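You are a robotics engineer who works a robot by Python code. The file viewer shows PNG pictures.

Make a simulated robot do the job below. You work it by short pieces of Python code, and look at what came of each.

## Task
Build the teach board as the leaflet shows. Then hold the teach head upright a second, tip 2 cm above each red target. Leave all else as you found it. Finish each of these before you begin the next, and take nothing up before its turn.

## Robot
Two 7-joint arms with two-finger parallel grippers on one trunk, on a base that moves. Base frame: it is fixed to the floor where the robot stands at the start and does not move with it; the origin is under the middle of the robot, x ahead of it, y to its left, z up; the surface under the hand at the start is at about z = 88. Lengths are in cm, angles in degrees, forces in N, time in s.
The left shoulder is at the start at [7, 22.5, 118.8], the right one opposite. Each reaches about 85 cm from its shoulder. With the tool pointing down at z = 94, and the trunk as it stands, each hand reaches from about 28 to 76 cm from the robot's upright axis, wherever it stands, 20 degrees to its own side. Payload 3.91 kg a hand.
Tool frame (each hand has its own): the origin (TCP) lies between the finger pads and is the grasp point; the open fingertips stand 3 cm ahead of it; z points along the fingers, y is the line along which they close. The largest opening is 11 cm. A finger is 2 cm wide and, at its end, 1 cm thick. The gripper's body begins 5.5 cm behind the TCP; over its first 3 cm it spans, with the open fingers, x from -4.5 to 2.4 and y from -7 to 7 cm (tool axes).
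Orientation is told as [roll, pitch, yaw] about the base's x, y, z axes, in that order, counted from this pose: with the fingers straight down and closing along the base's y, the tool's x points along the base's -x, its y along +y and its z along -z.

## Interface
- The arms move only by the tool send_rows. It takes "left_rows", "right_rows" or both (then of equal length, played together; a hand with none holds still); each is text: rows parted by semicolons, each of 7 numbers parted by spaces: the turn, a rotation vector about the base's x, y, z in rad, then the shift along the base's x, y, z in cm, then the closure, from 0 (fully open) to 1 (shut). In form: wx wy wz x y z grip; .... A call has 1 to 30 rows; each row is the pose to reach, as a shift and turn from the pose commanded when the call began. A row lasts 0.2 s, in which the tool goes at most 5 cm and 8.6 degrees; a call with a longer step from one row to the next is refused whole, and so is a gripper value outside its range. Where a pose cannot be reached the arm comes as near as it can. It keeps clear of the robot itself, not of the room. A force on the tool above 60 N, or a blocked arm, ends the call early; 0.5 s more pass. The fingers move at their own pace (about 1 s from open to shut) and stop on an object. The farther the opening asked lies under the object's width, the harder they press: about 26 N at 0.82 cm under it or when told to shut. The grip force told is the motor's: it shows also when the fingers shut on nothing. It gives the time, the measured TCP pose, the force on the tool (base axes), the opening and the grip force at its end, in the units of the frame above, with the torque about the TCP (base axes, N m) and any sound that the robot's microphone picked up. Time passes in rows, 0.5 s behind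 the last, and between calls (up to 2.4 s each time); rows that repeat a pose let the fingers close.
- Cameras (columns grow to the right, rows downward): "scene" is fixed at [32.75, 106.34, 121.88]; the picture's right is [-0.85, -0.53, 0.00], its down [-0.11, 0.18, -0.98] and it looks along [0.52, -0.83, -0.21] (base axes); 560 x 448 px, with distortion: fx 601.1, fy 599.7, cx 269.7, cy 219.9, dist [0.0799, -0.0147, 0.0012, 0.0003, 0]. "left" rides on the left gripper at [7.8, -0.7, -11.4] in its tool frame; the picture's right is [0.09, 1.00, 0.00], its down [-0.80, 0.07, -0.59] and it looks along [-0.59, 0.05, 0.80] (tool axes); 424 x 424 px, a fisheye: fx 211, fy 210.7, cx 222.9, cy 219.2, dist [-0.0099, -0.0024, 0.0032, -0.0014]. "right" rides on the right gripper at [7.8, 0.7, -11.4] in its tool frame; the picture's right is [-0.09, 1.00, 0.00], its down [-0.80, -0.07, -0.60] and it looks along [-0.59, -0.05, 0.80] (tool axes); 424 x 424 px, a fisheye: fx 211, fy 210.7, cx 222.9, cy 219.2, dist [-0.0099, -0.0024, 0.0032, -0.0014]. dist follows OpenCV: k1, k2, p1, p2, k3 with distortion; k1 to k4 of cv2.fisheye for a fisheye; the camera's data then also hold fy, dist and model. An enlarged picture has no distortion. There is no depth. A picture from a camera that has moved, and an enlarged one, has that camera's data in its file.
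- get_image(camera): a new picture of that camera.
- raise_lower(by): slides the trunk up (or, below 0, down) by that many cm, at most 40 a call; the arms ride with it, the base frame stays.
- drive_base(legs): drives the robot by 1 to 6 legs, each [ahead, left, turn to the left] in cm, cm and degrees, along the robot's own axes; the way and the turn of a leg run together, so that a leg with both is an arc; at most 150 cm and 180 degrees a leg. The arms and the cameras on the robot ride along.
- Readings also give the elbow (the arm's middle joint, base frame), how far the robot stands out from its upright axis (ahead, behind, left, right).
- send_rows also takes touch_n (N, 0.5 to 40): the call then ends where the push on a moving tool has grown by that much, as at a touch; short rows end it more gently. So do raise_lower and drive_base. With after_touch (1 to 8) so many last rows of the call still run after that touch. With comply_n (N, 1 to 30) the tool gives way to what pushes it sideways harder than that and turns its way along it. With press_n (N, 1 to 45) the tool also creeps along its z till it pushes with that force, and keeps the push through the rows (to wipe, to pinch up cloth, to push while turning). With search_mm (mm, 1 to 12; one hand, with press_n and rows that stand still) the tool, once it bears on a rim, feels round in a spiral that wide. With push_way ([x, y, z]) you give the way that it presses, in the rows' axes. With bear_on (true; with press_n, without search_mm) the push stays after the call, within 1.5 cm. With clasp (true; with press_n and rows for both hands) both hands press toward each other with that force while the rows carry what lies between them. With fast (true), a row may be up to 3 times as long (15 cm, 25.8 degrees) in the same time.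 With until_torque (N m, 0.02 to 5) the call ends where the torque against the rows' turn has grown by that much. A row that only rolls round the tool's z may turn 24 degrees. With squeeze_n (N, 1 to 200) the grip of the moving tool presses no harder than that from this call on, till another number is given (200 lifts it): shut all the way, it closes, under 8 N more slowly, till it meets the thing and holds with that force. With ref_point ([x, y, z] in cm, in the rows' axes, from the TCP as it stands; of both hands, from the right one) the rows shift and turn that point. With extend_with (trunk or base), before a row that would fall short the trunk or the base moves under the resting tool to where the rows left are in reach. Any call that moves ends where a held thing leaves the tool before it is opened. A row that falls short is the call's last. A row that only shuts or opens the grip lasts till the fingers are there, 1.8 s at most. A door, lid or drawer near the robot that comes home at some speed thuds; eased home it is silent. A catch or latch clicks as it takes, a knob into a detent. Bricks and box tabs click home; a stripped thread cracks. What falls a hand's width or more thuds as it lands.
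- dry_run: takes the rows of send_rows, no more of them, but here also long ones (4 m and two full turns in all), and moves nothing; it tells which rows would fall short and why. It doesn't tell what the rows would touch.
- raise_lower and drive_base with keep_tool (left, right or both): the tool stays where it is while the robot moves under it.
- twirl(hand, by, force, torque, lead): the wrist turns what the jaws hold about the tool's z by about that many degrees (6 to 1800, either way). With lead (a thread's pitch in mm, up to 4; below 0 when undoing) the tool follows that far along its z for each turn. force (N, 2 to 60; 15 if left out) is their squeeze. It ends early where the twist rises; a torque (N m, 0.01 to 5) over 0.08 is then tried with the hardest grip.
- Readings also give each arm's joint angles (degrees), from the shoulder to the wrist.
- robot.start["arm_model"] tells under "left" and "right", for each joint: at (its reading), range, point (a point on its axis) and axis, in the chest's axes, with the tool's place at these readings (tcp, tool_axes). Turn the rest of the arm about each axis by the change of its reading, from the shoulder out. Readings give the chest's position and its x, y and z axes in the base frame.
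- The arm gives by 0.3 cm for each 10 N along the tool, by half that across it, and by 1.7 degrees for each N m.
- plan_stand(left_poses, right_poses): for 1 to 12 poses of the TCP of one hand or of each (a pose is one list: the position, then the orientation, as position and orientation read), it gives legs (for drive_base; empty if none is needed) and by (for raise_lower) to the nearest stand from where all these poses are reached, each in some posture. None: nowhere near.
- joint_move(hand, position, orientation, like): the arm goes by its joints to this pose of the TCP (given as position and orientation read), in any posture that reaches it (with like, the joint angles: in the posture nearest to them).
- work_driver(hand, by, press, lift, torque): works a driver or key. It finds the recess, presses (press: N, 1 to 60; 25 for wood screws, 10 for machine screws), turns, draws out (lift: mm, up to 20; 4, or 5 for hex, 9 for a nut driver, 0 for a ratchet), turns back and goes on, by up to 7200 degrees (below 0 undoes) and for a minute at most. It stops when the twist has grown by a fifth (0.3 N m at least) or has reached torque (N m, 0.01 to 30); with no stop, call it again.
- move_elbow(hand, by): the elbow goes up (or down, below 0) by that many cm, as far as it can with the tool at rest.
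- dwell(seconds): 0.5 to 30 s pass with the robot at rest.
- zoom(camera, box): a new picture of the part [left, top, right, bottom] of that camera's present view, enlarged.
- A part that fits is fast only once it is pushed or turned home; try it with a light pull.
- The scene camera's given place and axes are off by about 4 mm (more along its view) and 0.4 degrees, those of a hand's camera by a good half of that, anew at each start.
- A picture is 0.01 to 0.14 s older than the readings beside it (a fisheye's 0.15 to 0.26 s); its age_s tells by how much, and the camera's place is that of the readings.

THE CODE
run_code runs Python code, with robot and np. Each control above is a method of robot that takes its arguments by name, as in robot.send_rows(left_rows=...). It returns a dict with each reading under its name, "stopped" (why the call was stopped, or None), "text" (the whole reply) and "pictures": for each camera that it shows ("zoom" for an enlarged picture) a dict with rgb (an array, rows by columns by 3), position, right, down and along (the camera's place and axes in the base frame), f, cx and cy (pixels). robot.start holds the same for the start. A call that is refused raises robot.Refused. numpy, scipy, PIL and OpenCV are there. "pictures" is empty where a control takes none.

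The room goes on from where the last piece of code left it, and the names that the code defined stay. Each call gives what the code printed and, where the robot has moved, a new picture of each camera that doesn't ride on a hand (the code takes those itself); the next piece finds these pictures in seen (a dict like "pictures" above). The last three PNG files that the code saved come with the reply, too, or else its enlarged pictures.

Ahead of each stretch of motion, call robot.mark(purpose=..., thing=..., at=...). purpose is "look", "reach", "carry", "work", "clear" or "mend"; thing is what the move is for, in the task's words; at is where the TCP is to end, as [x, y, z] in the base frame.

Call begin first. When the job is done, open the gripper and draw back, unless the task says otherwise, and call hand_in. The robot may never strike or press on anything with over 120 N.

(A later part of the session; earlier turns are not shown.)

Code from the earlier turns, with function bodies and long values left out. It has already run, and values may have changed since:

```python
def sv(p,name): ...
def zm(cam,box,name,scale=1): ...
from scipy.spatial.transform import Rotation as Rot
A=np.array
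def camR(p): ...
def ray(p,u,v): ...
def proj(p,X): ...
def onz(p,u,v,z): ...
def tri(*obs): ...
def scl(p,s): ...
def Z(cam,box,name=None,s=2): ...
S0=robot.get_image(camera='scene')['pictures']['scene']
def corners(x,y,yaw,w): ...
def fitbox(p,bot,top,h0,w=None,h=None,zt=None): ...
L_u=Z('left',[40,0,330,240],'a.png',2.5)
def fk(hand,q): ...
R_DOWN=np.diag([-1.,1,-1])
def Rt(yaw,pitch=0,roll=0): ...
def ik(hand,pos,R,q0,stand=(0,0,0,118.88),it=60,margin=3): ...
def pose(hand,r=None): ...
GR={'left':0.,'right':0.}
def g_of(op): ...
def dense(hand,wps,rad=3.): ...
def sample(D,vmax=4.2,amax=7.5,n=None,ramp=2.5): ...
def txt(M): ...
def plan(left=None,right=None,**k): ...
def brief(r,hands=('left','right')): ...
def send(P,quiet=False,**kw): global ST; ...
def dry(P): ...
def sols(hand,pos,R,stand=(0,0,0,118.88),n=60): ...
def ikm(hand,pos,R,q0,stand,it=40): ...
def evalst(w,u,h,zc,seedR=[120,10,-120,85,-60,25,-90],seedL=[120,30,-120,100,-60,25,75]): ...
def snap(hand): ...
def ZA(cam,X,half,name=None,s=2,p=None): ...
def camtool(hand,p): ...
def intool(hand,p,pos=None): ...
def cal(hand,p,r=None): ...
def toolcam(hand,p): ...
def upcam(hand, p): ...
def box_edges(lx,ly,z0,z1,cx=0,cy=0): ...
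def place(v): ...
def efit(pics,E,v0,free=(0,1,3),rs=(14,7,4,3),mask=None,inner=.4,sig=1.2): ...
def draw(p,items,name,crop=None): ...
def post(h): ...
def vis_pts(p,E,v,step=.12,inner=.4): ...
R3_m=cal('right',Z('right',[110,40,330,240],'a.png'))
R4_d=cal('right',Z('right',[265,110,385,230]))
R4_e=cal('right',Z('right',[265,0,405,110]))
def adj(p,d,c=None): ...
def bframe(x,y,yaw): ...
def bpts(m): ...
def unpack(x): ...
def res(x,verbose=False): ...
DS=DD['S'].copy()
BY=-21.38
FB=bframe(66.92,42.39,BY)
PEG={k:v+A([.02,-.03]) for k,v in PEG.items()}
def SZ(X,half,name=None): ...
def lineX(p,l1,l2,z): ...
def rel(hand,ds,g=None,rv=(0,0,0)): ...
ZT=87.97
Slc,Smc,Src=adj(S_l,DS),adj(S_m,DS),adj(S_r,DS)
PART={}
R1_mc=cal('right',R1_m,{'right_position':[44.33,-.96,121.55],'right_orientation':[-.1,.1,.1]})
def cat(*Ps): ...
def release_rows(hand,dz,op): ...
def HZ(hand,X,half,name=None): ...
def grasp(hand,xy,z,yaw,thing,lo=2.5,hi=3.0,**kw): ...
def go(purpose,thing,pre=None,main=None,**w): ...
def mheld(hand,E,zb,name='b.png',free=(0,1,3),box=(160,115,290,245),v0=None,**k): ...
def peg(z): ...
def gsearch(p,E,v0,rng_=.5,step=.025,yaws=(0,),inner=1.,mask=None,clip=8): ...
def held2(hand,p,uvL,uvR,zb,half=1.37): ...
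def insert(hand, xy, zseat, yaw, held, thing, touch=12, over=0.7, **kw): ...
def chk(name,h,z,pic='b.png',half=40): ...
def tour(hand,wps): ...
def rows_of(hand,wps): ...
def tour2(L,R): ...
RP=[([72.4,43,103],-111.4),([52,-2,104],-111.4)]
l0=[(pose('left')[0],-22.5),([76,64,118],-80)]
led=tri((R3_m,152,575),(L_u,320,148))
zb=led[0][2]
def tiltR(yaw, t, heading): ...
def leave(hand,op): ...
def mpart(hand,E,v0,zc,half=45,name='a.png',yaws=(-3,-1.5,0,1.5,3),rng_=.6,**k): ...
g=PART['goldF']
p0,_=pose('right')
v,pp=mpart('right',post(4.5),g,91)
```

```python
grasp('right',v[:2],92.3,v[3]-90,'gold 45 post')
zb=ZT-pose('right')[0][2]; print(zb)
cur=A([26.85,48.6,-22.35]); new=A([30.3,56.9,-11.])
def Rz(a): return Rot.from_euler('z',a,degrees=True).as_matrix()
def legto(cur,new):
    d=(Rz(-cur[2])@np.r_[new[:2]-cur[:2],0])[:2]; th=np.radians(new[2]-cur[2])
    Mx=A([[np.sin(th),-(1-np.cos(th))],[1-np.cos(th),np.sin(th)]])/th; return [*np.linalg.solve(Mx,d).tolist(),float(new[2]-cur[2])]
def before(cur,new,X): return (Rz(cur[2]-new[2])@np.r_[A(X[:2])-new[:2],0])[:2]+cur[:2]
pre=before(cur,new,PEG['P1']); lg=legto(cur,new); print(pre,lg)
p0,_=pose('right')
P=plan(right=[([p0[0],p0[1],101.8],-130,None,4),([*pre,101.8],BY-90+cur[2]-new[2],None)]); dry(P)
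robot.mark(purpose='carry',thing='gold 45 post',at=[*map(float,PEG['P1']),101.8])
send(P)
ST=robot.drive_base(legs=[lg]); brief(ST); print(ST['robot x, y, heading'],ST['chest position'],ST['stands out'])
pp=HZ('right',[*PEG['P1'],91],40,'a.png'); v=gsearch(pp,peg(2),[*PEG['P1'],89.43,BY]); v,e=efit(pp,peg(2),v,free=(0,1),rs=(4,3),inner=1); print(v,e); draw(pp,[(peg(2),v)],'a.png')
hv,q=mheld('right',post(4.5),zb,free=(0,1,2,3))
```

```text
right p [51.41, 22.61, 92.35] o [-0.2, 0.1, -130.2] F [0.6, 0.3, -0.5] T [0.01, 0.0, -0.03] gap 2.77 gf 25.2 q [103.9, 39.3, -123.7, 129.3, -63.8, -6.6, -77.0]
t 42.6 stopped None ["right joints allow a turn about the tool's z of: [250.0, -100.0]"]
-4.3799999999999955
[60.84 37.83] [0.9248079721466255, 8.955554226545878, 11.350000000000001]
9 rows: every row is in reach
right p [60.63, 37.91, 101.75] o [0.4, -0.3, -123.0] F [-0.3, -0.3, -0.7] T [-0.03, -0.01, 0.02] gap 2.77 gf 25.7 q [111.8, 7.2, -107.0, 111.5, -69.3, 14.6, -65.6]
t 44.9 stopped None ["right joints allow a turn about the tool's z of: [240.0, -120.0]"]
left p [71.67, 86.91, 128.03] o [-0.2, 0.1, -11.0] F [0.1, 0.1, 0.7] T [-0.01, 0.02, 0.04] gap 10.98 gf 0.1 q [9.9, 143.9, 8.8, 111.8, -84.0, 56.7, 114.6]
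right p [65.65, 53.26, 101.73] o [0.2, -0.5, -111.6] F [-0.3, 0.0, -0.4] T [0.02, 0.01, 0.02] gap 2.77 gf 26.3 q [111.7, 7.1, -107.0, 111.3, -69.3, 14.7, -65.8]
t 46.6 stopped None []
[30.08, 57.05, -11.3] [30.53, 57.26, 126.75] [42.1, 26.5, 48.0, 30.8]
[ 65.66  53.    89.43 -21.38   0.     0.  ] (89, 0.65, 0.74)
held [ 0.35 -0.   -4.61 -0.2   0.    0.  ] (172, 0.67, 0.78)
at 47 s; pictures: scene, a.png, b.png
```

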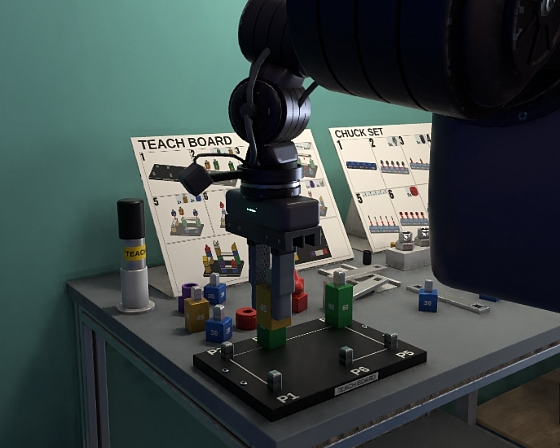

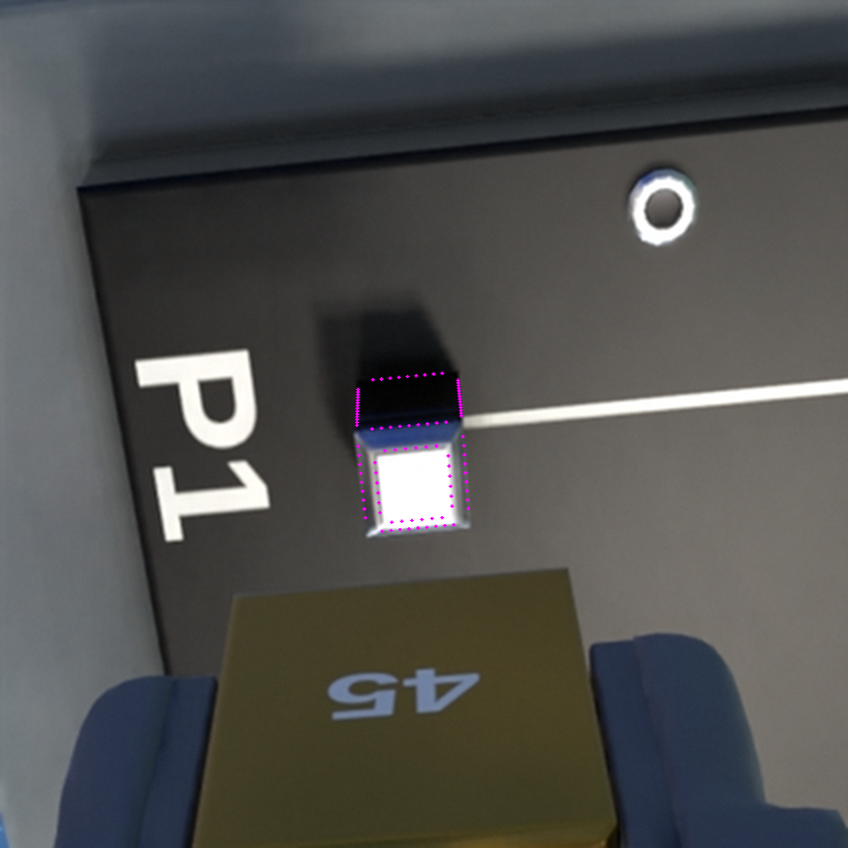

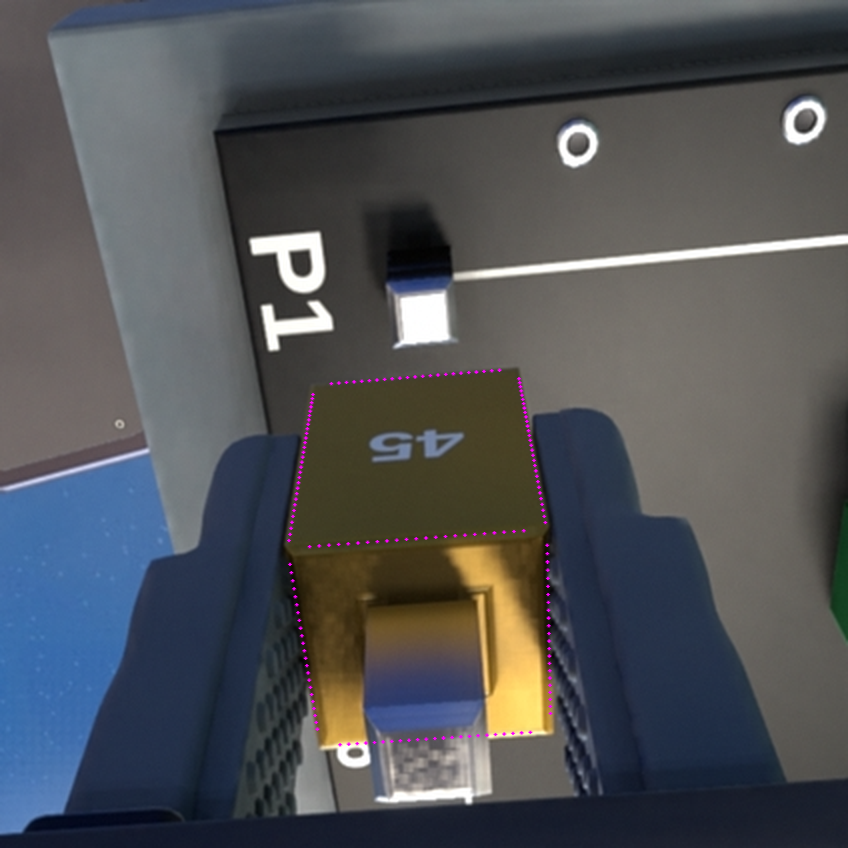

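```python
STAND=(30.2,57.1,-11.1,126.9)
BOXES=[]   # (centre xyz, yaw, half sizes) of things standing on the board
def addbox(name,z0,z1,half=1.4): BOXES.append((A([*PEG[name],(z0+z1)/2]),BY,A([half,half,(z1-z0)/2])))
for k in PEG: addbox(k,89.4,91.45,.6)
for k in ('P3','P4'): addbox(k,89.4,95.4); addbox(k,95.4,97.45,.6)
def hit(o,X,c,R,h):
    o=R.T@(o-c); d=(X-c)@R-o
    with np.errstate(divide='ignore',invalid='ignore'):
        t1=(-h-o)/d; t2=(h-o)/d
    tn=np.minimum(t1,t2).max(1); tf=np.maximum(t1,t2).min(1); L=np.linalg.norm(d,axis=1)
    return (tn<tf)&(tn>0)&((1-tn)*L>.45)
def handboxes(hand,held=None,hh=(1.4,1.4,6)):
    t,R=pose(hand); U=R@R_DOWN; gp=ST[hand+'_finger_gap']/2; L=[]
    for s in (1,-1): L.append((t+U@A([0,s*(gp+.8),1.3]),U,A([1.2,1.,4.45])))
    L.append((t+U@A([1,0,8.5]),U,A([3.6,7.3,3.2])))
    if held is not None: L.append((t+U@A([held[0],held[1],held[2]+hh[2]/2]),U,A([hh[0]+.15,hh[1]+.15,hh[2]/2+.1])))
    return L
def occl(extra=(),boxes=True):
    def m(p,X,u):
        o=A(p['position']); k=np.ones(len(X),bool)
        for c,R,h in extra: k&=~hit(o,X,c,R,h)
        if boxes:
            for c,y,h in BOXES: k&=~hit(o,X,c,Rz(y),h)
        return k
    return m
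def boardE():
    E=[]; up=(0,0,1)
    def seg(a,b,n1,n2,r):
        a=A(a,float);b=A(b,float); n=int(np.ceil(np.linalg.norm(b-a)/3))
        for i in range(n): E.append((a+(b-a)*i/n,a+(b-a)*(i+1)/n,n1,n2,'l',r))
    for (b0,a0),(b1,a1) in [((-5,9.5),(5,9.5)),((5,9.5),(5,-9.5)),((5,-9.5),(-5,-9.5)),((-5,-9.5),(-5,-1.5))]:
        d=A([b1-b0,a1-a0,0.]); d/=np.linalg.norm(d); n=A([-d[1],d[0],0])
        for s in (.09,-.09): seg(A([b0,a0,0])+n*s+d*.7,A([b1,a1,0])+n*s-d*.7,up,up,0.)
    for e in box_edges(17,25,-1.5,0):
        if e[4]=='top': seg(e[0],e[1],e[2],e[3],.08)
    return E
BE=boardE(); BV=A([66.94,42.36,89.43,BY,0,0])
def board_fix(hand,held,hh,name='a.png',half=70,at=None):
    t,_=pose(hand); p=HZ(hand,at if at is not None else [t[0],t[1],89.4],half); m=occl(handboxes(hand,held,hh))
    v=gsearch(p,BE,BV,rng_=.4,step=.02,mask=m); v,e=efit(p,BE,v,free=(0,1,3),rs=(4,3),mask=m,inner=1)
    draw(p,[(BE,v)],name); print('board',v,e); F=bframe(v[0],v[1],v[3])
    return {k:F(b,a,0)[:2] for k,(b,a) in dict(P1=(-5,9.5),P2=(5,9.5),P3=(5,2.5),P4=(5,-9.5),P5=(-5,-9.5),P6=(-5,-1.5)).items()},v[3]
hv2,_=held2('right',pp,(233,596),(568,568),-4.45); print(hv2,_)
pg,by=board_fix('right',hv2,(1.4,1.4,4.5),'c.png'); print(pg['P1'])
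def lower(hand,xy,zbot,yaw,held,thing):
    p0,_=pose(hand); ty=yaw-held[3]; off=Rz(ty)@A([held[0],held[1],0]); tg=A([xy[0]-off[0],xy[1]-off[1],zbot-held[2]])
    go('carry',thing,**{hand:[(tg,ty,None)]},vmax=3); print('target',tg)
def scene_off(name,E,z,pic='b.png',half=35,extra=()):
    xy=PEG[name]+[-.04,.04]; S=SZ([*xy,z],half); o=A(S['position']); d=np.r_[xy-o[:2],0]; d/=np.linalg.norm(d); h=A([d[1],-d[0],0])
    m=occl(extra,boxes=False)
    v=gsearch(S,E,[*xy,z,BY],rng_=.7,step=.035,mask=m,inner=.5); v,e=efit(S,E,v,free=(0,1),rs=(6,4,3),mask=m); draw(S,[(E,v)],pic)
    print('scene: held part lies %.2f along'%((v[:2]-xy)@h[:2]),h,'depth %.2f'%((v[:2]-xy)@d[:2]),e); return (v[:2]-xy)@h[:2],h[:2]
HV=hv2.copy(); HV[3]=0
lower('right',(65.66,52.98),92.1,BY-90,HV,'gold 45 post onto peg P1')
pg,by=board_fix('right',HV,(1.4,1.4,4.5)); t,R=pose('right'); print('held-peg',(t+R@R_DOWN@HV[:3])[:2]-pg['P1'])
scene_off('P1',post(4.5),92.15,extra=handboxes('right')[:2])
```

```text
[ 0.27  0.01 -4.45 -0.03] 2.825471171117412
board [ 66.87  42.3   89.43 -21.05   0.     0.  ] (319, 0.45, 0.82)
[65.62 52.96]
right p [65.79, 53.23, 96.41] o [0.0, 0.2, -111.7] F [0.8, -0.6, -1.5] T [-0.03, 0.02, 0.01] gap 2.77 gf 25.5 q [105.8, 5.3, -112.2, 108.7, -65.3, 8.2, -67.3]
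t 48.0 stopped None ["right joints allow a turn about the tool's z of: [240.0, -120.0]"]
target [65.75 53.24 96.55]
board [ 66.9   42.49  89.43 -21.29   0.     0.  ] (203, 0.1, 1.0)
held-peg [ 0.01 -0.17]
scene: held part lies -0.06 along [-0.85 -0.53  0.  ] depth -0.28 (98, 0.36, 0.99)
at 48 s; pictures: scene, c.png, a.png, b.png
```

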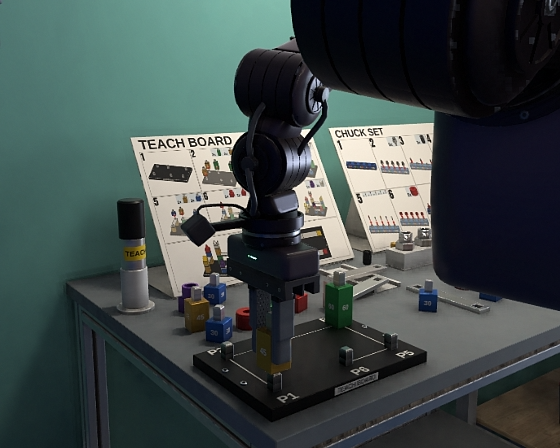

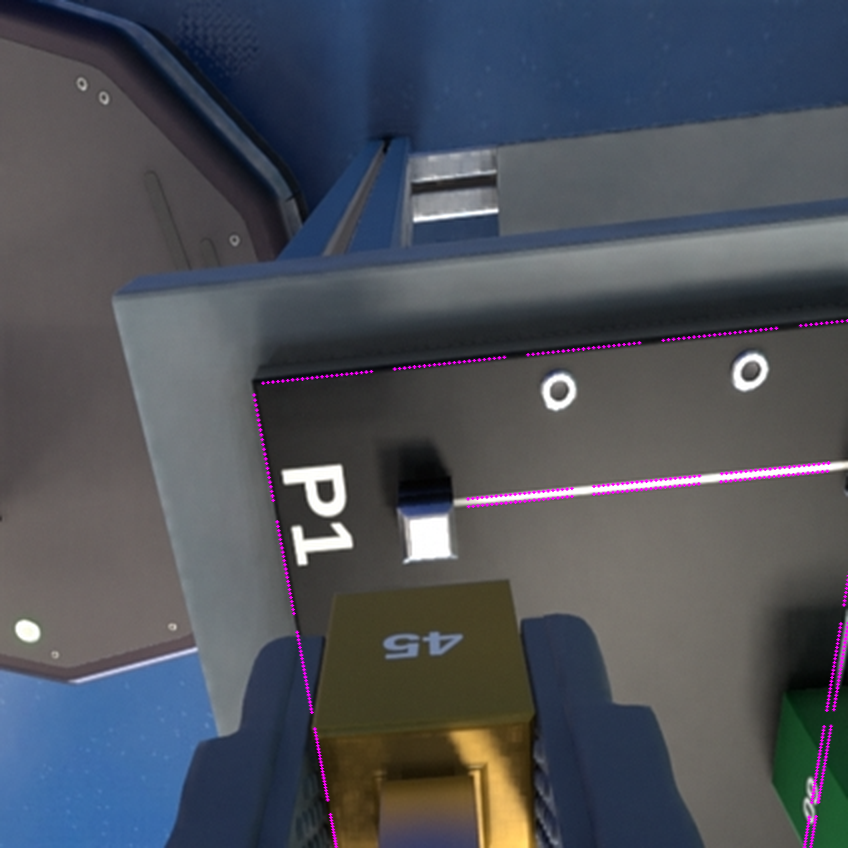

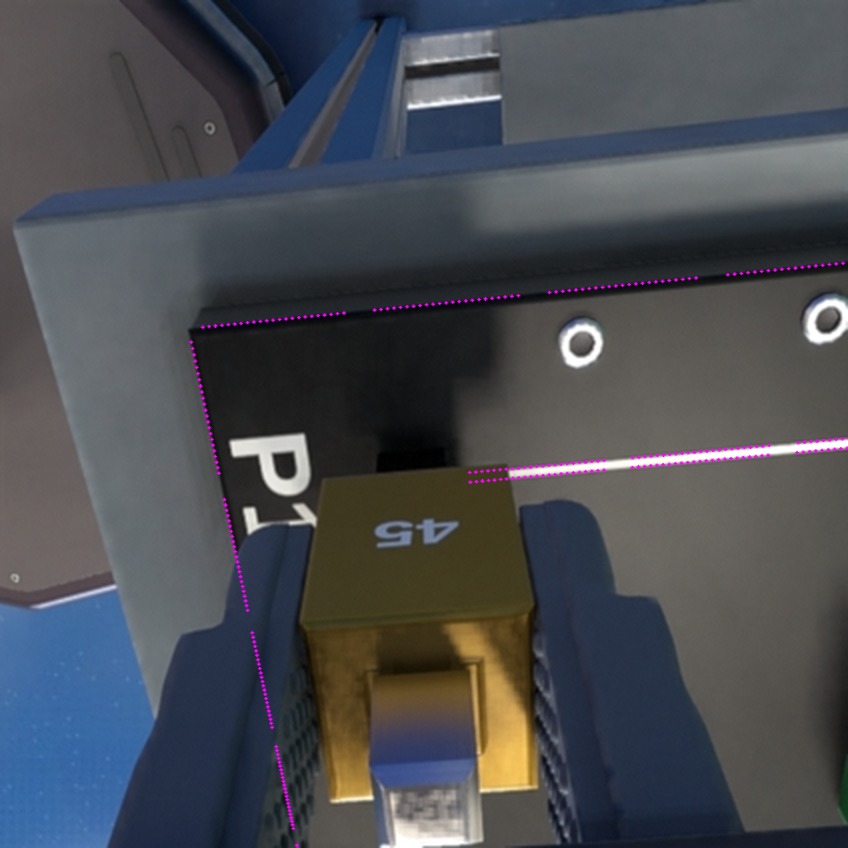

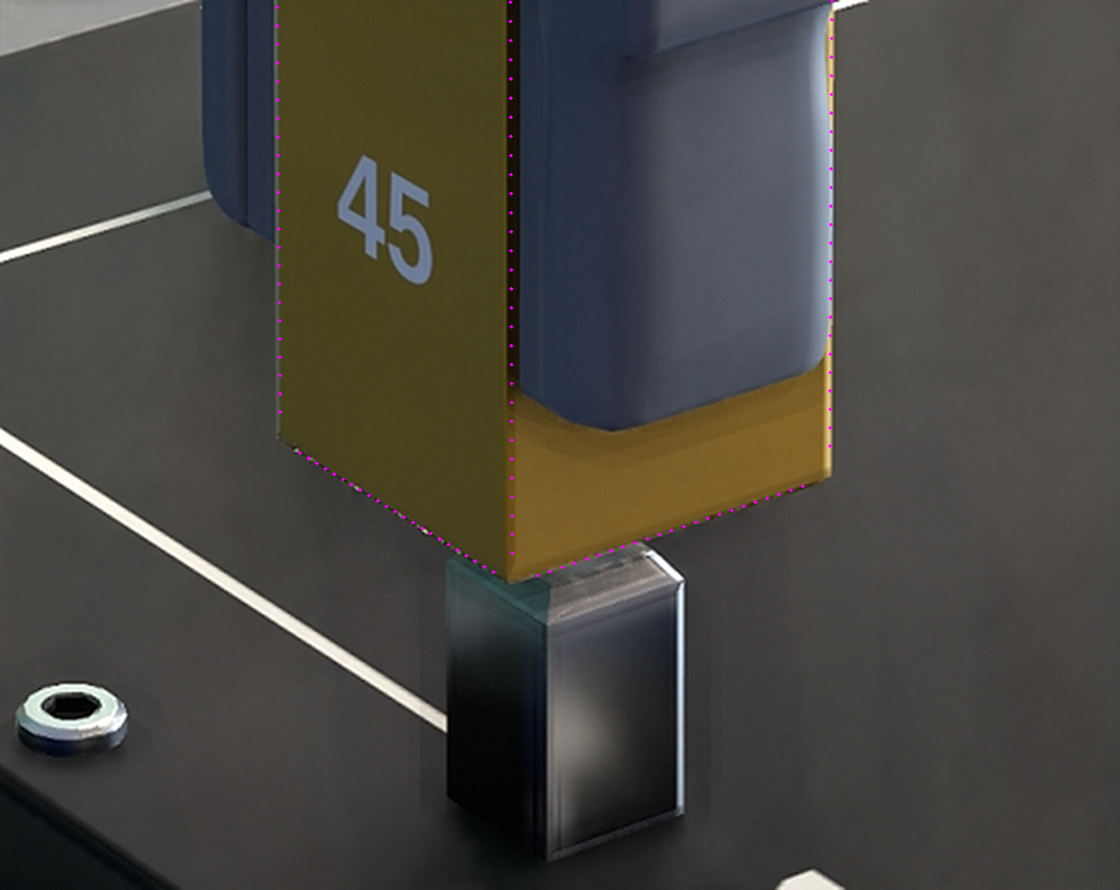

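```python
Wd=Rz(BY)[:2,0]; Ud=Rz(BY)[:2,1]
def seat(hand,dxy,depth,thing,dyaw=0,touch=12,over=.7,**kw):
    p0,_=pose(hand); zs=list(np.arange(.25,depth+over,.45))+[depth+over]
    P=rel(hand,[(dxy[0],dxy[1],-z) for z in zs],rv=(0,0,np.radians(dyaw)))
    robot.mark(purpose='work',thing=thing,at=[float(p0[0]+dxy[0]),float(p0[1]+dxy[1]),float(p0[2]-depth)])
    r=send(P,touch_n=touch,**kw); print('sank %.2f of %.2f'%(p0[2]-r[hand+'_position'][2],depth)); return r
seat('right',-.12*Wd+.04*Ud,2.65,'gold 45 post onto peg P1')
chk('P1',4.5,89.4);
```

```text
right p [65.71, 53.3, 93.94] o [0.2, 0.1, -111.6] F [0.7, -0.4, -1.2] T [0.03, -0.01, 0.02] gap 2.77 gf 26.3 q [103.0, 3.9, -114.5, 107.2, -63.8, 5.3, -67.7]
t 50.3 stopped stopped in row 8 (right hand): the force on the tool changed by as much as was asked; the commanded pose now lies on the row's line, as far along as the tool got ["right joints allow a turn about the tool's z of: [240.0, -120.0]", "stopped in row 8 (right hand): the force on the tool changed by as much as was asked; the commanded pose now lies on the row's line, as far along as the tool got"]
sank 2.47 of 2.65
scene: dz -0.09 dx -0.00 (155, 0.55, 0.9)
at 50 s; pictures: scene, b.png
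```

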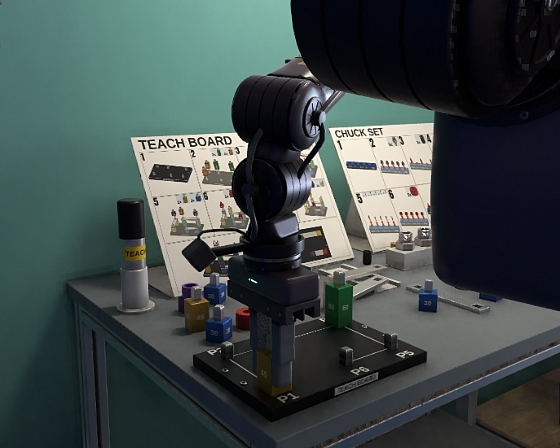

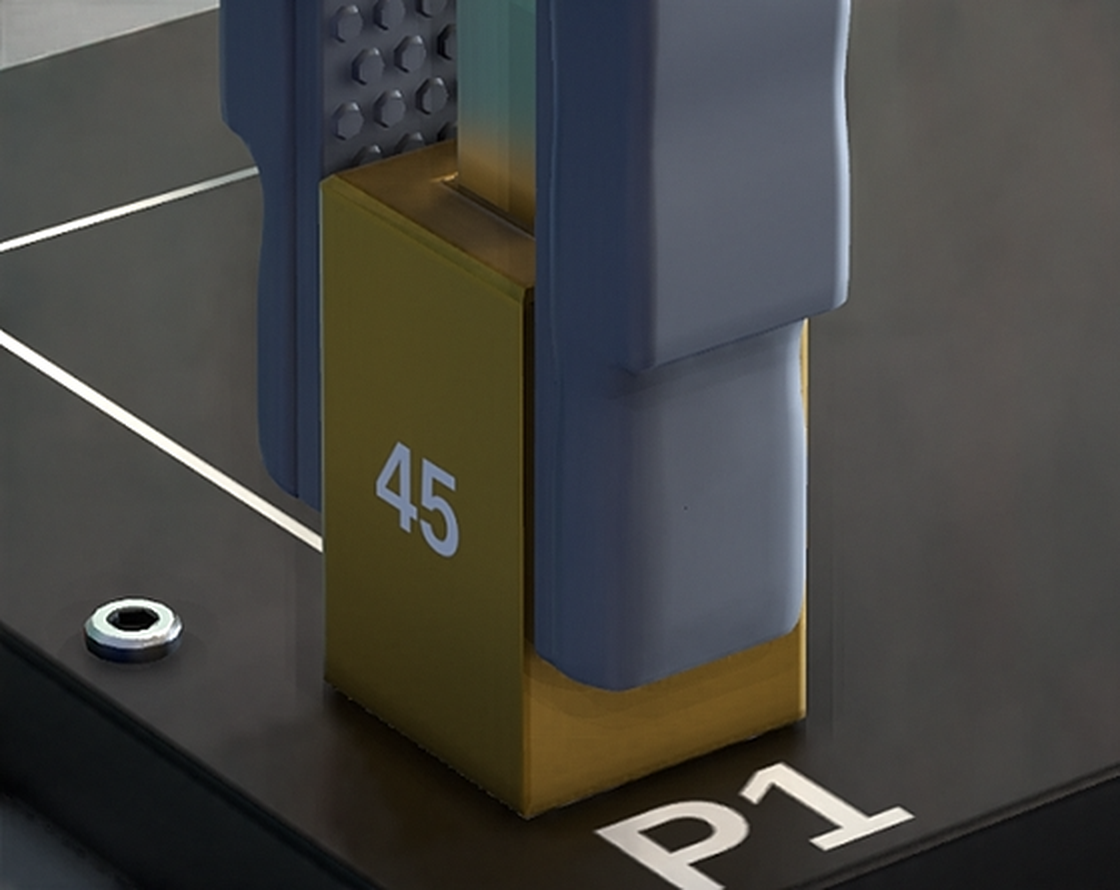

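```python
addbox('P1',89.4,93.9); addbox('P1',93.9,95.95,.6)
S0c=adj(S0,DS); ST_=SZ([100,40,96],75,'a.png')
print('teach',onz(S0c,136,307,ZT+.5))
for uv in [(174,298),(354,262)]: print('leaflet foot',onz(S0c,*uv,ZT))
a=onz(S0c,174,298,ZT); b=onz(S0c,354,262,ZT)
v=gsearch(R4_e,post(2.5),[92,36.7,ZT,10],rng_=1.2,step=.05,yaws=range(-45,45,5)); print('purple',efit([R4_e,Slc],post(2.5),v,rs=(8,5,3)))
print('cap',tri((R4_e,146,484),(Slc,833,458)))
v=gsearch(R4_d,post(2.5),[82.7,19,ZT,10],rng_=1.5,step=.05,yaws=range(-45,45,5)); print('cone',efit(R4_d,post(2.5),v,rs=(8,5,3)))
print('leaflet corner',tri((R4_e,650,279),(Slc,107,322)))
L5=cal('left',snap('left')); sv(scl(L5,2),'b.png')
```

```text
teach [100.19  40.01  88.47]
leaflet foot [98.84 32.42 87.97]
leaflet foot [82.12 -4.47 87.97]
purple (array([92.47, 36.34, 87.97, -7.78,  0.  ,  0.  ]), (313, 0.37, 0.94))
cap (array([80.89, 36.52, 90.47]), [0.1430162783313209, 0.1430162783313144])
cone (array([83.24, 19.66, 87.97, -8.76,  0.  ,  0.  ]), (196, 0.48, 0.94))
leaflet corner (array([97.85, 33.66, 88.74]), [0.1670307375699522, 0.16703073756993364])
at 50 s; pictures: a.png, b.png
```

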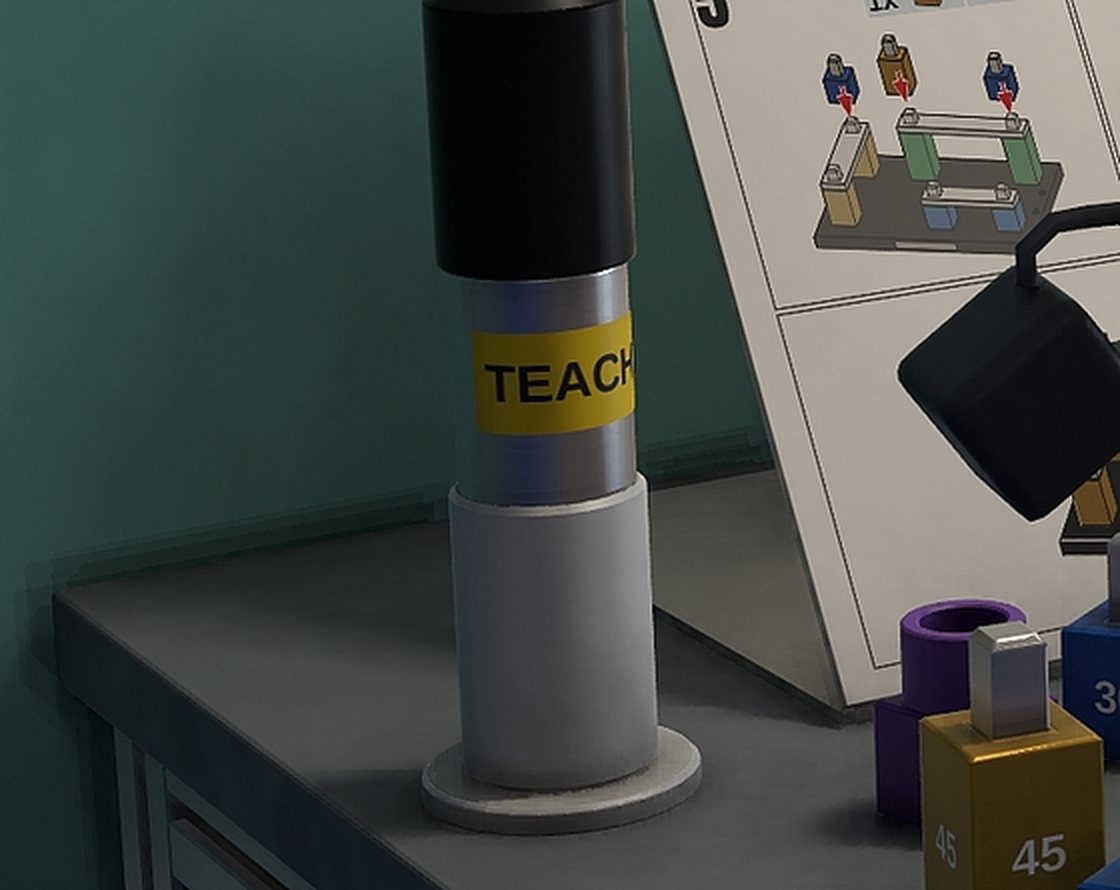

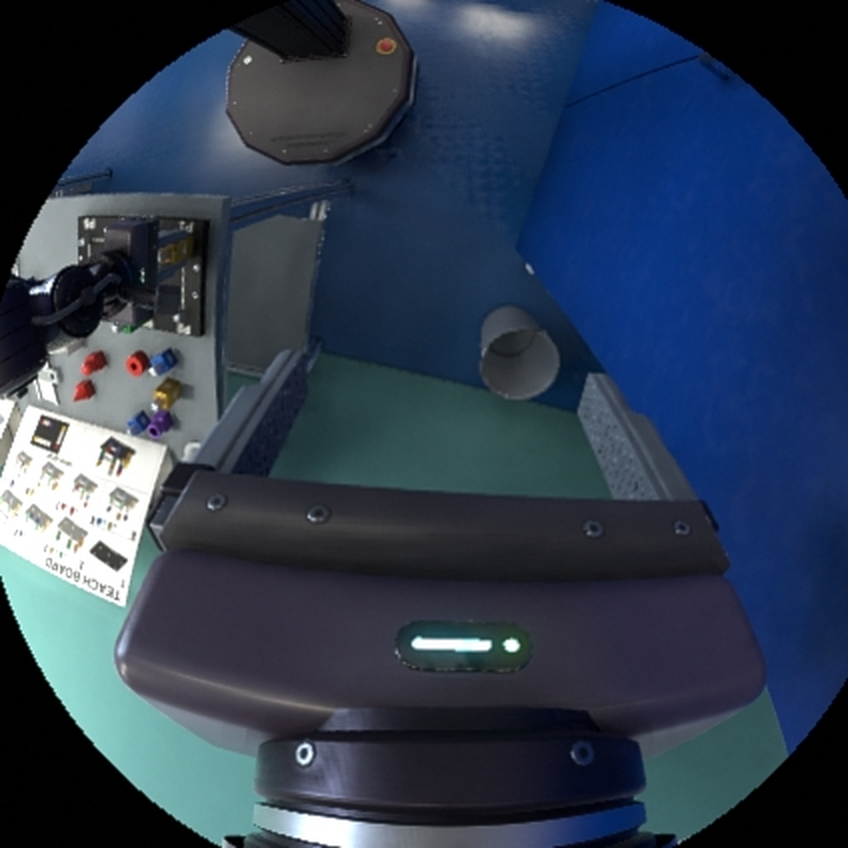

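```python
PART['purple']=A([92.47,36.34,ZT,-7.8,0,0]); PART['cone']=A([83.24,19.66,ZT,-8.8,0,0])
for k,v0,h in (('wedge1',[55.3,-3.3,ZT,-15],2.5),('wedge2',[55.3,-16.5,ZT,-15],2.5),('gold3',[57.3,-12,ZT,0],4.5)):
    p=R1_mc; c=onz(p,*{'wedge1':(322,385),'wedge2':(98,410),'gold3':(175,422)}[k],ZT+h/2)
    v=gsearch(p,post(h),[c[0],c[1],ZT,0],rng_=1.2,step=.06,yaws=range(-45,45,4)); v,e=efit(p,post(h),v,rs=(4,3)); PART[k]=v; print(k,v,e)
draw(R1_mc,[(post(2.5),PART['wedge1']),(post(2.5),PART['wedge2']),(post(4.5),PART['gold3'])],'c.png')
OBS={}
def ob(name,xy,yaw,hx,hy,z0,z1): OBS[name]=(A([xy[0],xy[1],(z0+z1)/2]),Rz(yaw),A([hx,hy,(z1-z0)/2]))
HT={'goldL':4.5,'gold3':4.5,'blueLfar':3,'blueLnear':3,'blueM':3,'blueR':3}
for k,h in HT.items(): v=PART[k]; ob(k,v,v[3],1.4,1.4,ZT,ZT+h); ob(k+'_peg',v,v[3],.6,.6,ZT+h,ZT+h+2)
for k in ('ball','cone','vee','purple','wedge1','wedge2'): v=PART[k]; ob(k,v,v[3],1.4,1.4,ZT,ZT+5.3)
ob('table',FB(20,-40,0),BY,32,56,ZT-3,ZT); ob('board',FB(0,0,0),BY,8.5,12.5,ZT,89.43)
for k in PEG: ob(k+'_peg',PEG[k],BY,.6,.6,89.4,91.45)
def stack(k,z1,pegz=None):
    ob(k,PEG[k],BY,1.4,1.4,89.4,z1); ob(k+'_peg',PEG[k],BY,.6,.6,89.4,pegz or z1)
stack('P3',95.45,97.45); stack('P4',95.45,97.45); stack('P1',93.95,95.95)
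ob('teach',(100.2,40),0,1.9,1.9,ZT,103.5); ob('capL',(80.9,36.5),0,1.9,1.9,ZT,90.5)
capR=onz(R1_mc,407,421,90.4); ob('capR',capR,0,1.9,1.9,ZT,90.5)
for i,uv in enumerate([(273,440),(262,527)]): c=onz(R1_mc,*uv,90.8); ob('collet%d'%i,c,0,.9,.9,ZT,90.9); print('collet',c)
a=onz(R1_mc,382,268,92.8); b=onz(R1_mc,421,127,92.8); print('chuck block',a,b,'capR',capR)
ob('chuckblock',((a+b)/2)[:2]-20*Ud,BY,np.linalg.norm(a-b)/2,20,ZT,93)
a=onz(R1_mc,365,600,91.3); print('steel bar corner',a); ob('steelbar',a[:2]+2.5*Wd-14*Ud,BY,2.5,14,ZT,95.5)
def leaf(name,a,b,L=23):
    a=A(a,float);b=A(b,float); d=(a-b)/np.linalg.norm(a-b); n=A([d[1],-d[0],0]); up=n*np.sin(np.radians(25))+A([0,0,1])*np.cos(np.radians(25)); nn=np.cross(d,up)
    OBS[name]=((a+b)/2+up*L/2,np.c_[d,up,nn],A([np.linalg.norm(a-b)/2,L/2,.3]))
leaf('leaflet',[97.85,33.66,88],[81.5,-3.5,88]); leaf('leaflet2',[81,-12,88],[64,-53,88])
def boxpts(lo,hi,s=.5):
    ax=[np.linspace(l,h,max(2,int(np.ceil((h-l)/s))+1)) for l,h in zip(lo,hi)]; G=np.stack(np.meshgrid(*ax,indexing='ij'),-1).reshape(-1,3)
    return G[((G==A(lo))|(G==A(hi))).any(1)]
BODY=np.r_[boxpts([-4.5,-7,-8.5],[2.4,7,-5.5],.8),boxpts([-4.5,-7.5,-12.5],[3,7.5,-8.5],1.2),boxpts([-4.5,-4.5,-24],[4.5,4.5,-12.5],1.5),boxpts([6.3,-1.2,-15.5],[11.2,2.5,-10.2],1)]
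FING=np.r_[boxpts([-1,0,.3],[1,1,3],.33),boxpts([-1.2,0,-5.5],[1.2,1.6,.3],.4)]
CARRY={'right':None,'left':None}
def clear(hand,M,ignore=(),minw=2.8,show=1.5):
    p0,R0_=pose(hand); M=np.r_[[np.r_[np.zeros(6),M[0][6]]],M]; best={}
    tt=np.linspace(0,len(M)-1,(len(M)-1)*4+1)
    for t in tt:
        r=A([np.interp(t,np.arange(len(M)),M[:,k]) for k in range(7)]); g=max(minw,11*(1-r[6]))/2
        F=FING+[0,g,0]; X=np.r_[BODY,F,F*[1,-1,1]]
        if CARRY[hand] is not None: X=np.r_[X,CARRY[hand]]
        X=X@(Rot.from_rotvec(r[:3]).as_matrix()@R0_).T+p0+r[3:6]
        for k,(c,R,h) in OBS.items():
            if k.split('_')[0] in ignore or k in ignore: continue
            q=np.abs((X-c)@R)-h; d=(np.linalg.norm(np.maximum(q,0),axis=1)+np.minimum(q.max(1),0)).min()
            if d<best.get(k,(99,))[0]: best[k]=(round(float(d),2),round(float(t),1))
    print('clearance:',{k:v for k,v in sorted(best.items(),key=lambda kv:kv[1]) if v[0]<show}); return min(v[0] for v in best.values())
def go(purpose,thing,pre=None,ignore=(),test=False,need=.25,**w):
    k={a:w.pop(a) for a in ('vmax','amax','ramp') if a in w}; h=list(w)[0]
    P=plan(**w,**k)
    if pre: P={h:np.r_[pre[h],P[h]]}
    c=clear(h,P[h],ignore)
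    d=robot.dry_run(**{h+'_rows':txt(M) for h,M in P.items()})['text']
    if test: print(len(P[h]),'rows',d); return P
    assert 'every row is in reach' in d,d
    assert c>need,'clearance'
    robot.mark(purpose=purpose,thing=thing,at=[float(x) for x in w[h][-1][0]]); r=send(P)
    assert r['stopped'] is None
g=PART['goldL']; p0,_=pose('right')
go('reach','second gold 45 post',pre=leave('right',4.6),right=[([p0[0],p0[1],102],-113,None,3),([g[0],g[1],101],g[3]-180,None)])
v,pp=mpart('right',post(4.5),g,91)
```

```text
wedge1 [ 56.02  -4.51  87.97 -19.75   0.     0.  ] (186, 0.19, 1.0)
wedge2 [ 56.76 -18.04  87.97 -25.92   0.     0.  ] (196, 0.31, 0.9)
gold3 [ 57.71 -13.33  87.97   7.48   0.     0.  ] (228, 0.31, 1.0)
collet [58.61 -7.56 90.8 ]
collet [64.57 -9.16 90.8 ]
chuck block [48.8  -0.56 92.8 ] [42.88  1.58 92.8 ] capR [58.26  0.25 90.4 ]
steel bar corner [70.56 -3.2  91.3 ]
clearance: {'P1': (0.76, 0.0)}
right p [86.74, 41.23, 100.79] o [0.2, 0.1, 151.0] F [0.3, 0.8, 0.5] T [-0.02, -0.03, 0.01] gap 4.54 gf 0.1 q [103.8, 4.9, -116.6, 61.7, -73.8, 23.7, -15.2]
t 54.8 stopped None ["right joints allow a turn about the tool's z of: [190.0, -180.0]"]
fit [ 86.73  41.09  87.97 -29.6    0.     0.  ] (175, 0.52, 0.86)
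at 55 s; pictures: scene, c.png, a.png
```

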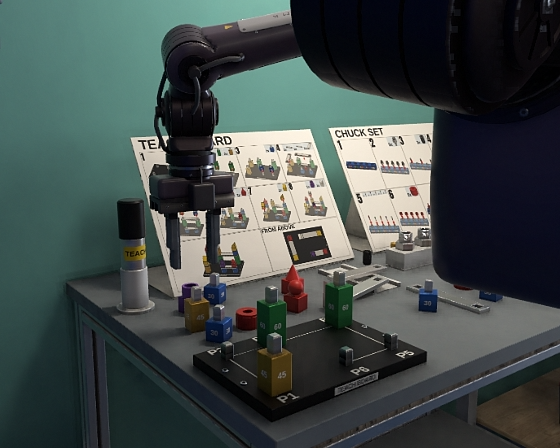

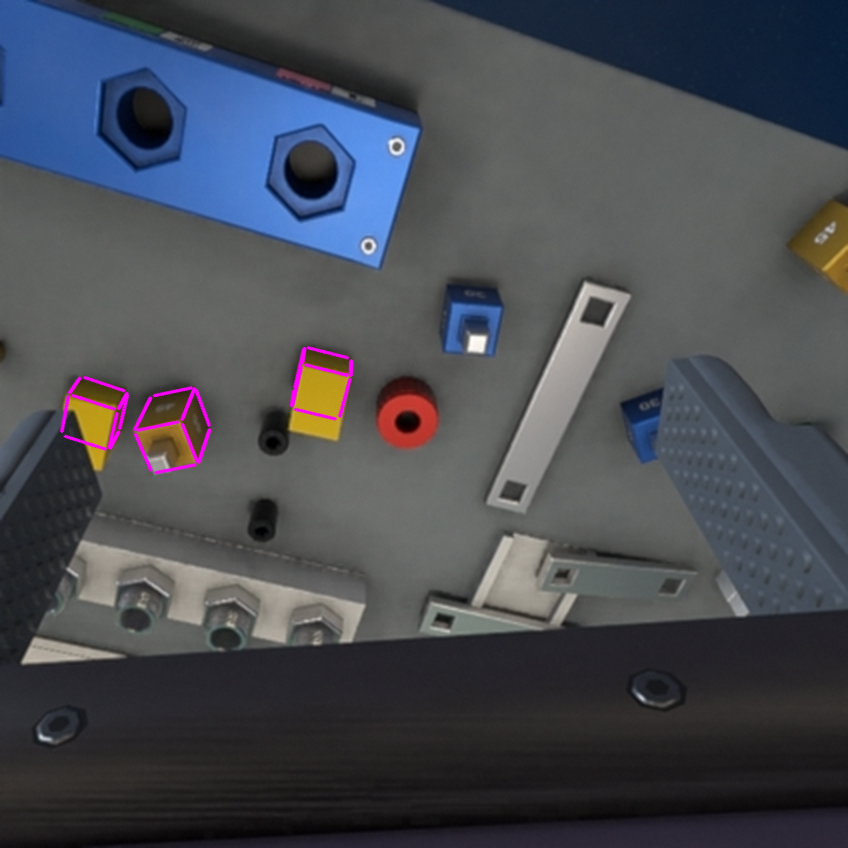

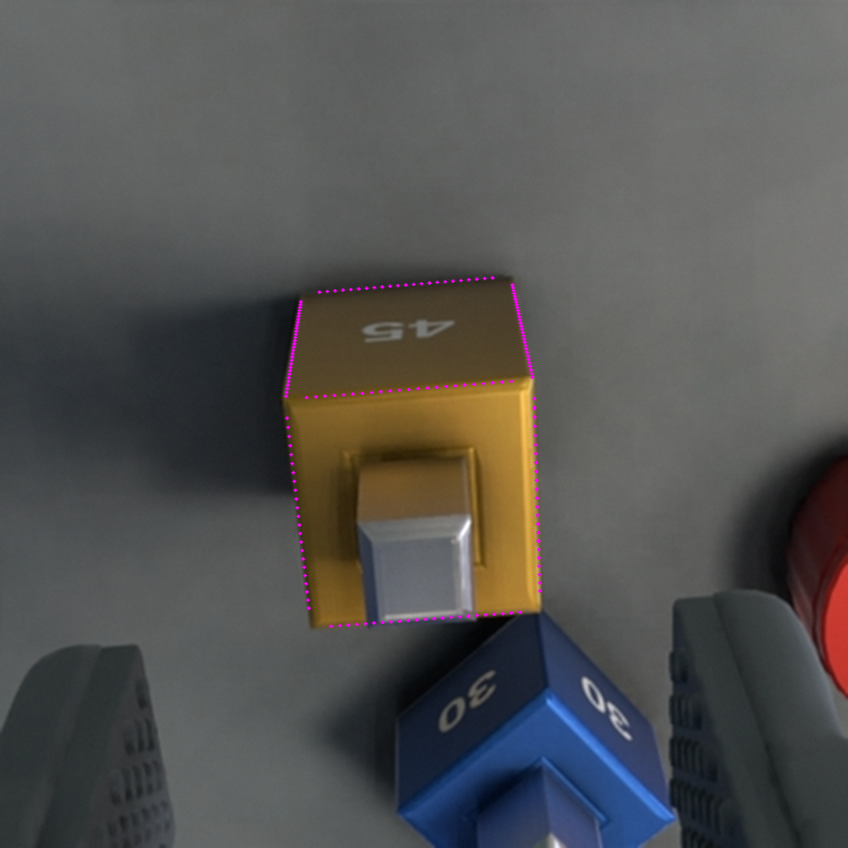

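```python
R6=cal('right',snap('right')); R6_a=HZ('right',[93,35,90],75); R6_t=HZ('right',[100,40,96],60)
def take(hand,name,xy,z,yaw,thing,E,hgt,lo=2.5,hi=3.0,**kw):
    p0,_=pose(hand); tg=[xy[0],xy[1],z]
    P=plan(**{hand:[([xy[0],xy[1],p0[2]-1.5],yaw,None,1.5),(tg,yaw,None)]},vmax=3)
    assert clear(hand,P[hand],ignore=(name,'table'),show=2.)>.2
    grasp(hand,xy,z,yaw,thing,lo,hi,**kw)
    for k in (name,name+'_peg'): OBS.pop(k,None)
    zb=ZT-pose(hand)[0][2]; q=upcam(hand,Z(hand,(160,115,290,245)))
    v=gsearch(q,E,[0,0,zb,0],rng_=.5,step=.02,inner=.3); v,e=efit(q,E,v,free=(0,1),rs=(5,3)); draw(q,[(E,v)],'c.png'); print('held',v,e)
    CARRY[hand]=boxpts([-v[0]-1.4,-1.4,-zb-hgt],[-v[0]+1.4,1.4,-zb],.4); return v
def over(name,zbot,yaw,held):
    off=Rz(yaw)@A([held[0],held[1],0]); return A([PEG[name][0]-off[0],PEG[name][1]-off[1],zbot-held[2]])
HV=take('right','goldL',v[:2],92.3,v[3]-180,'second gold 45 post',post(4.5),6.5)
p0,_=pose('right'); yaw=BY-180; tg=over('P2',92.2,yaw,HV)
go('carry','second gold 45 post',right=[([p0[0],p0[1],99.7],-209,None,2.5),([tg[0],tg[1],99.7],yaw,None,2),(tg,yaw,None)],ignore=('table',),vmax=3.5)
pg,by=board_fix('right',HV,(1.4,1.4,4.5),half=55); t,R=pose('right'); d=(t+R@R_DOWN@HV[:3])[:2]-pg['P2']; print('held-peg w,u',d@Wd,d@Ud)
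scene_off('P2',post(4.5),92.2,extra=handboxes('right')[:2])
```

```text
clearance: {'capL': (1.47, 6.0), 'teach': (1.94, 4.8)}
right p [86.51, 40.79, 92.39] o [-0.4, -0.2, 150.8] F [0.7, -0.6, -1.1] T [-0.03, -0.02, -0.03] gap 2.75 gf 25.8 q [94.6, 4.0, -119.0, 57.9, -66.9, 18.8, -15.1]
t 57.4 stopped None ["right joints allow a turn about the tool's z of: [200.0, -180.0]"]
held [-0.03  0.01 -4.42  0.    0.    0.  ] (167, 0.66, 0.85)
clearance: {'P2_peg': (0.75, 10.0)}
right p [75.14, 49.38, 96.83] o [0.2, 0.4, 158.3] F [-0.3, 0.3, -1.4] T [0.01, 0.02, -0.01] gap 2.75 gf 25.9 q [104.1, 6.9, -113.8, 91.3, -67.7, 13.0, 4.7]
t 59.9 stopped None ["right joints allow a turn about the tool's z of: [170.0, -200.0]"]
board [ 66.72  42.15  89.43 -21.72   0.     0.  ] (158, 0.77, 0.71)
held-peg w,u 0.20968367437358884 0.3058170511488498
scene: held part lies -0.34 along [-0.8 -0.6  0. ] depth 0.62 (62, 0.42, 0.97)
at 60 s; pictures: scene, c.png, a.png, b.png
```

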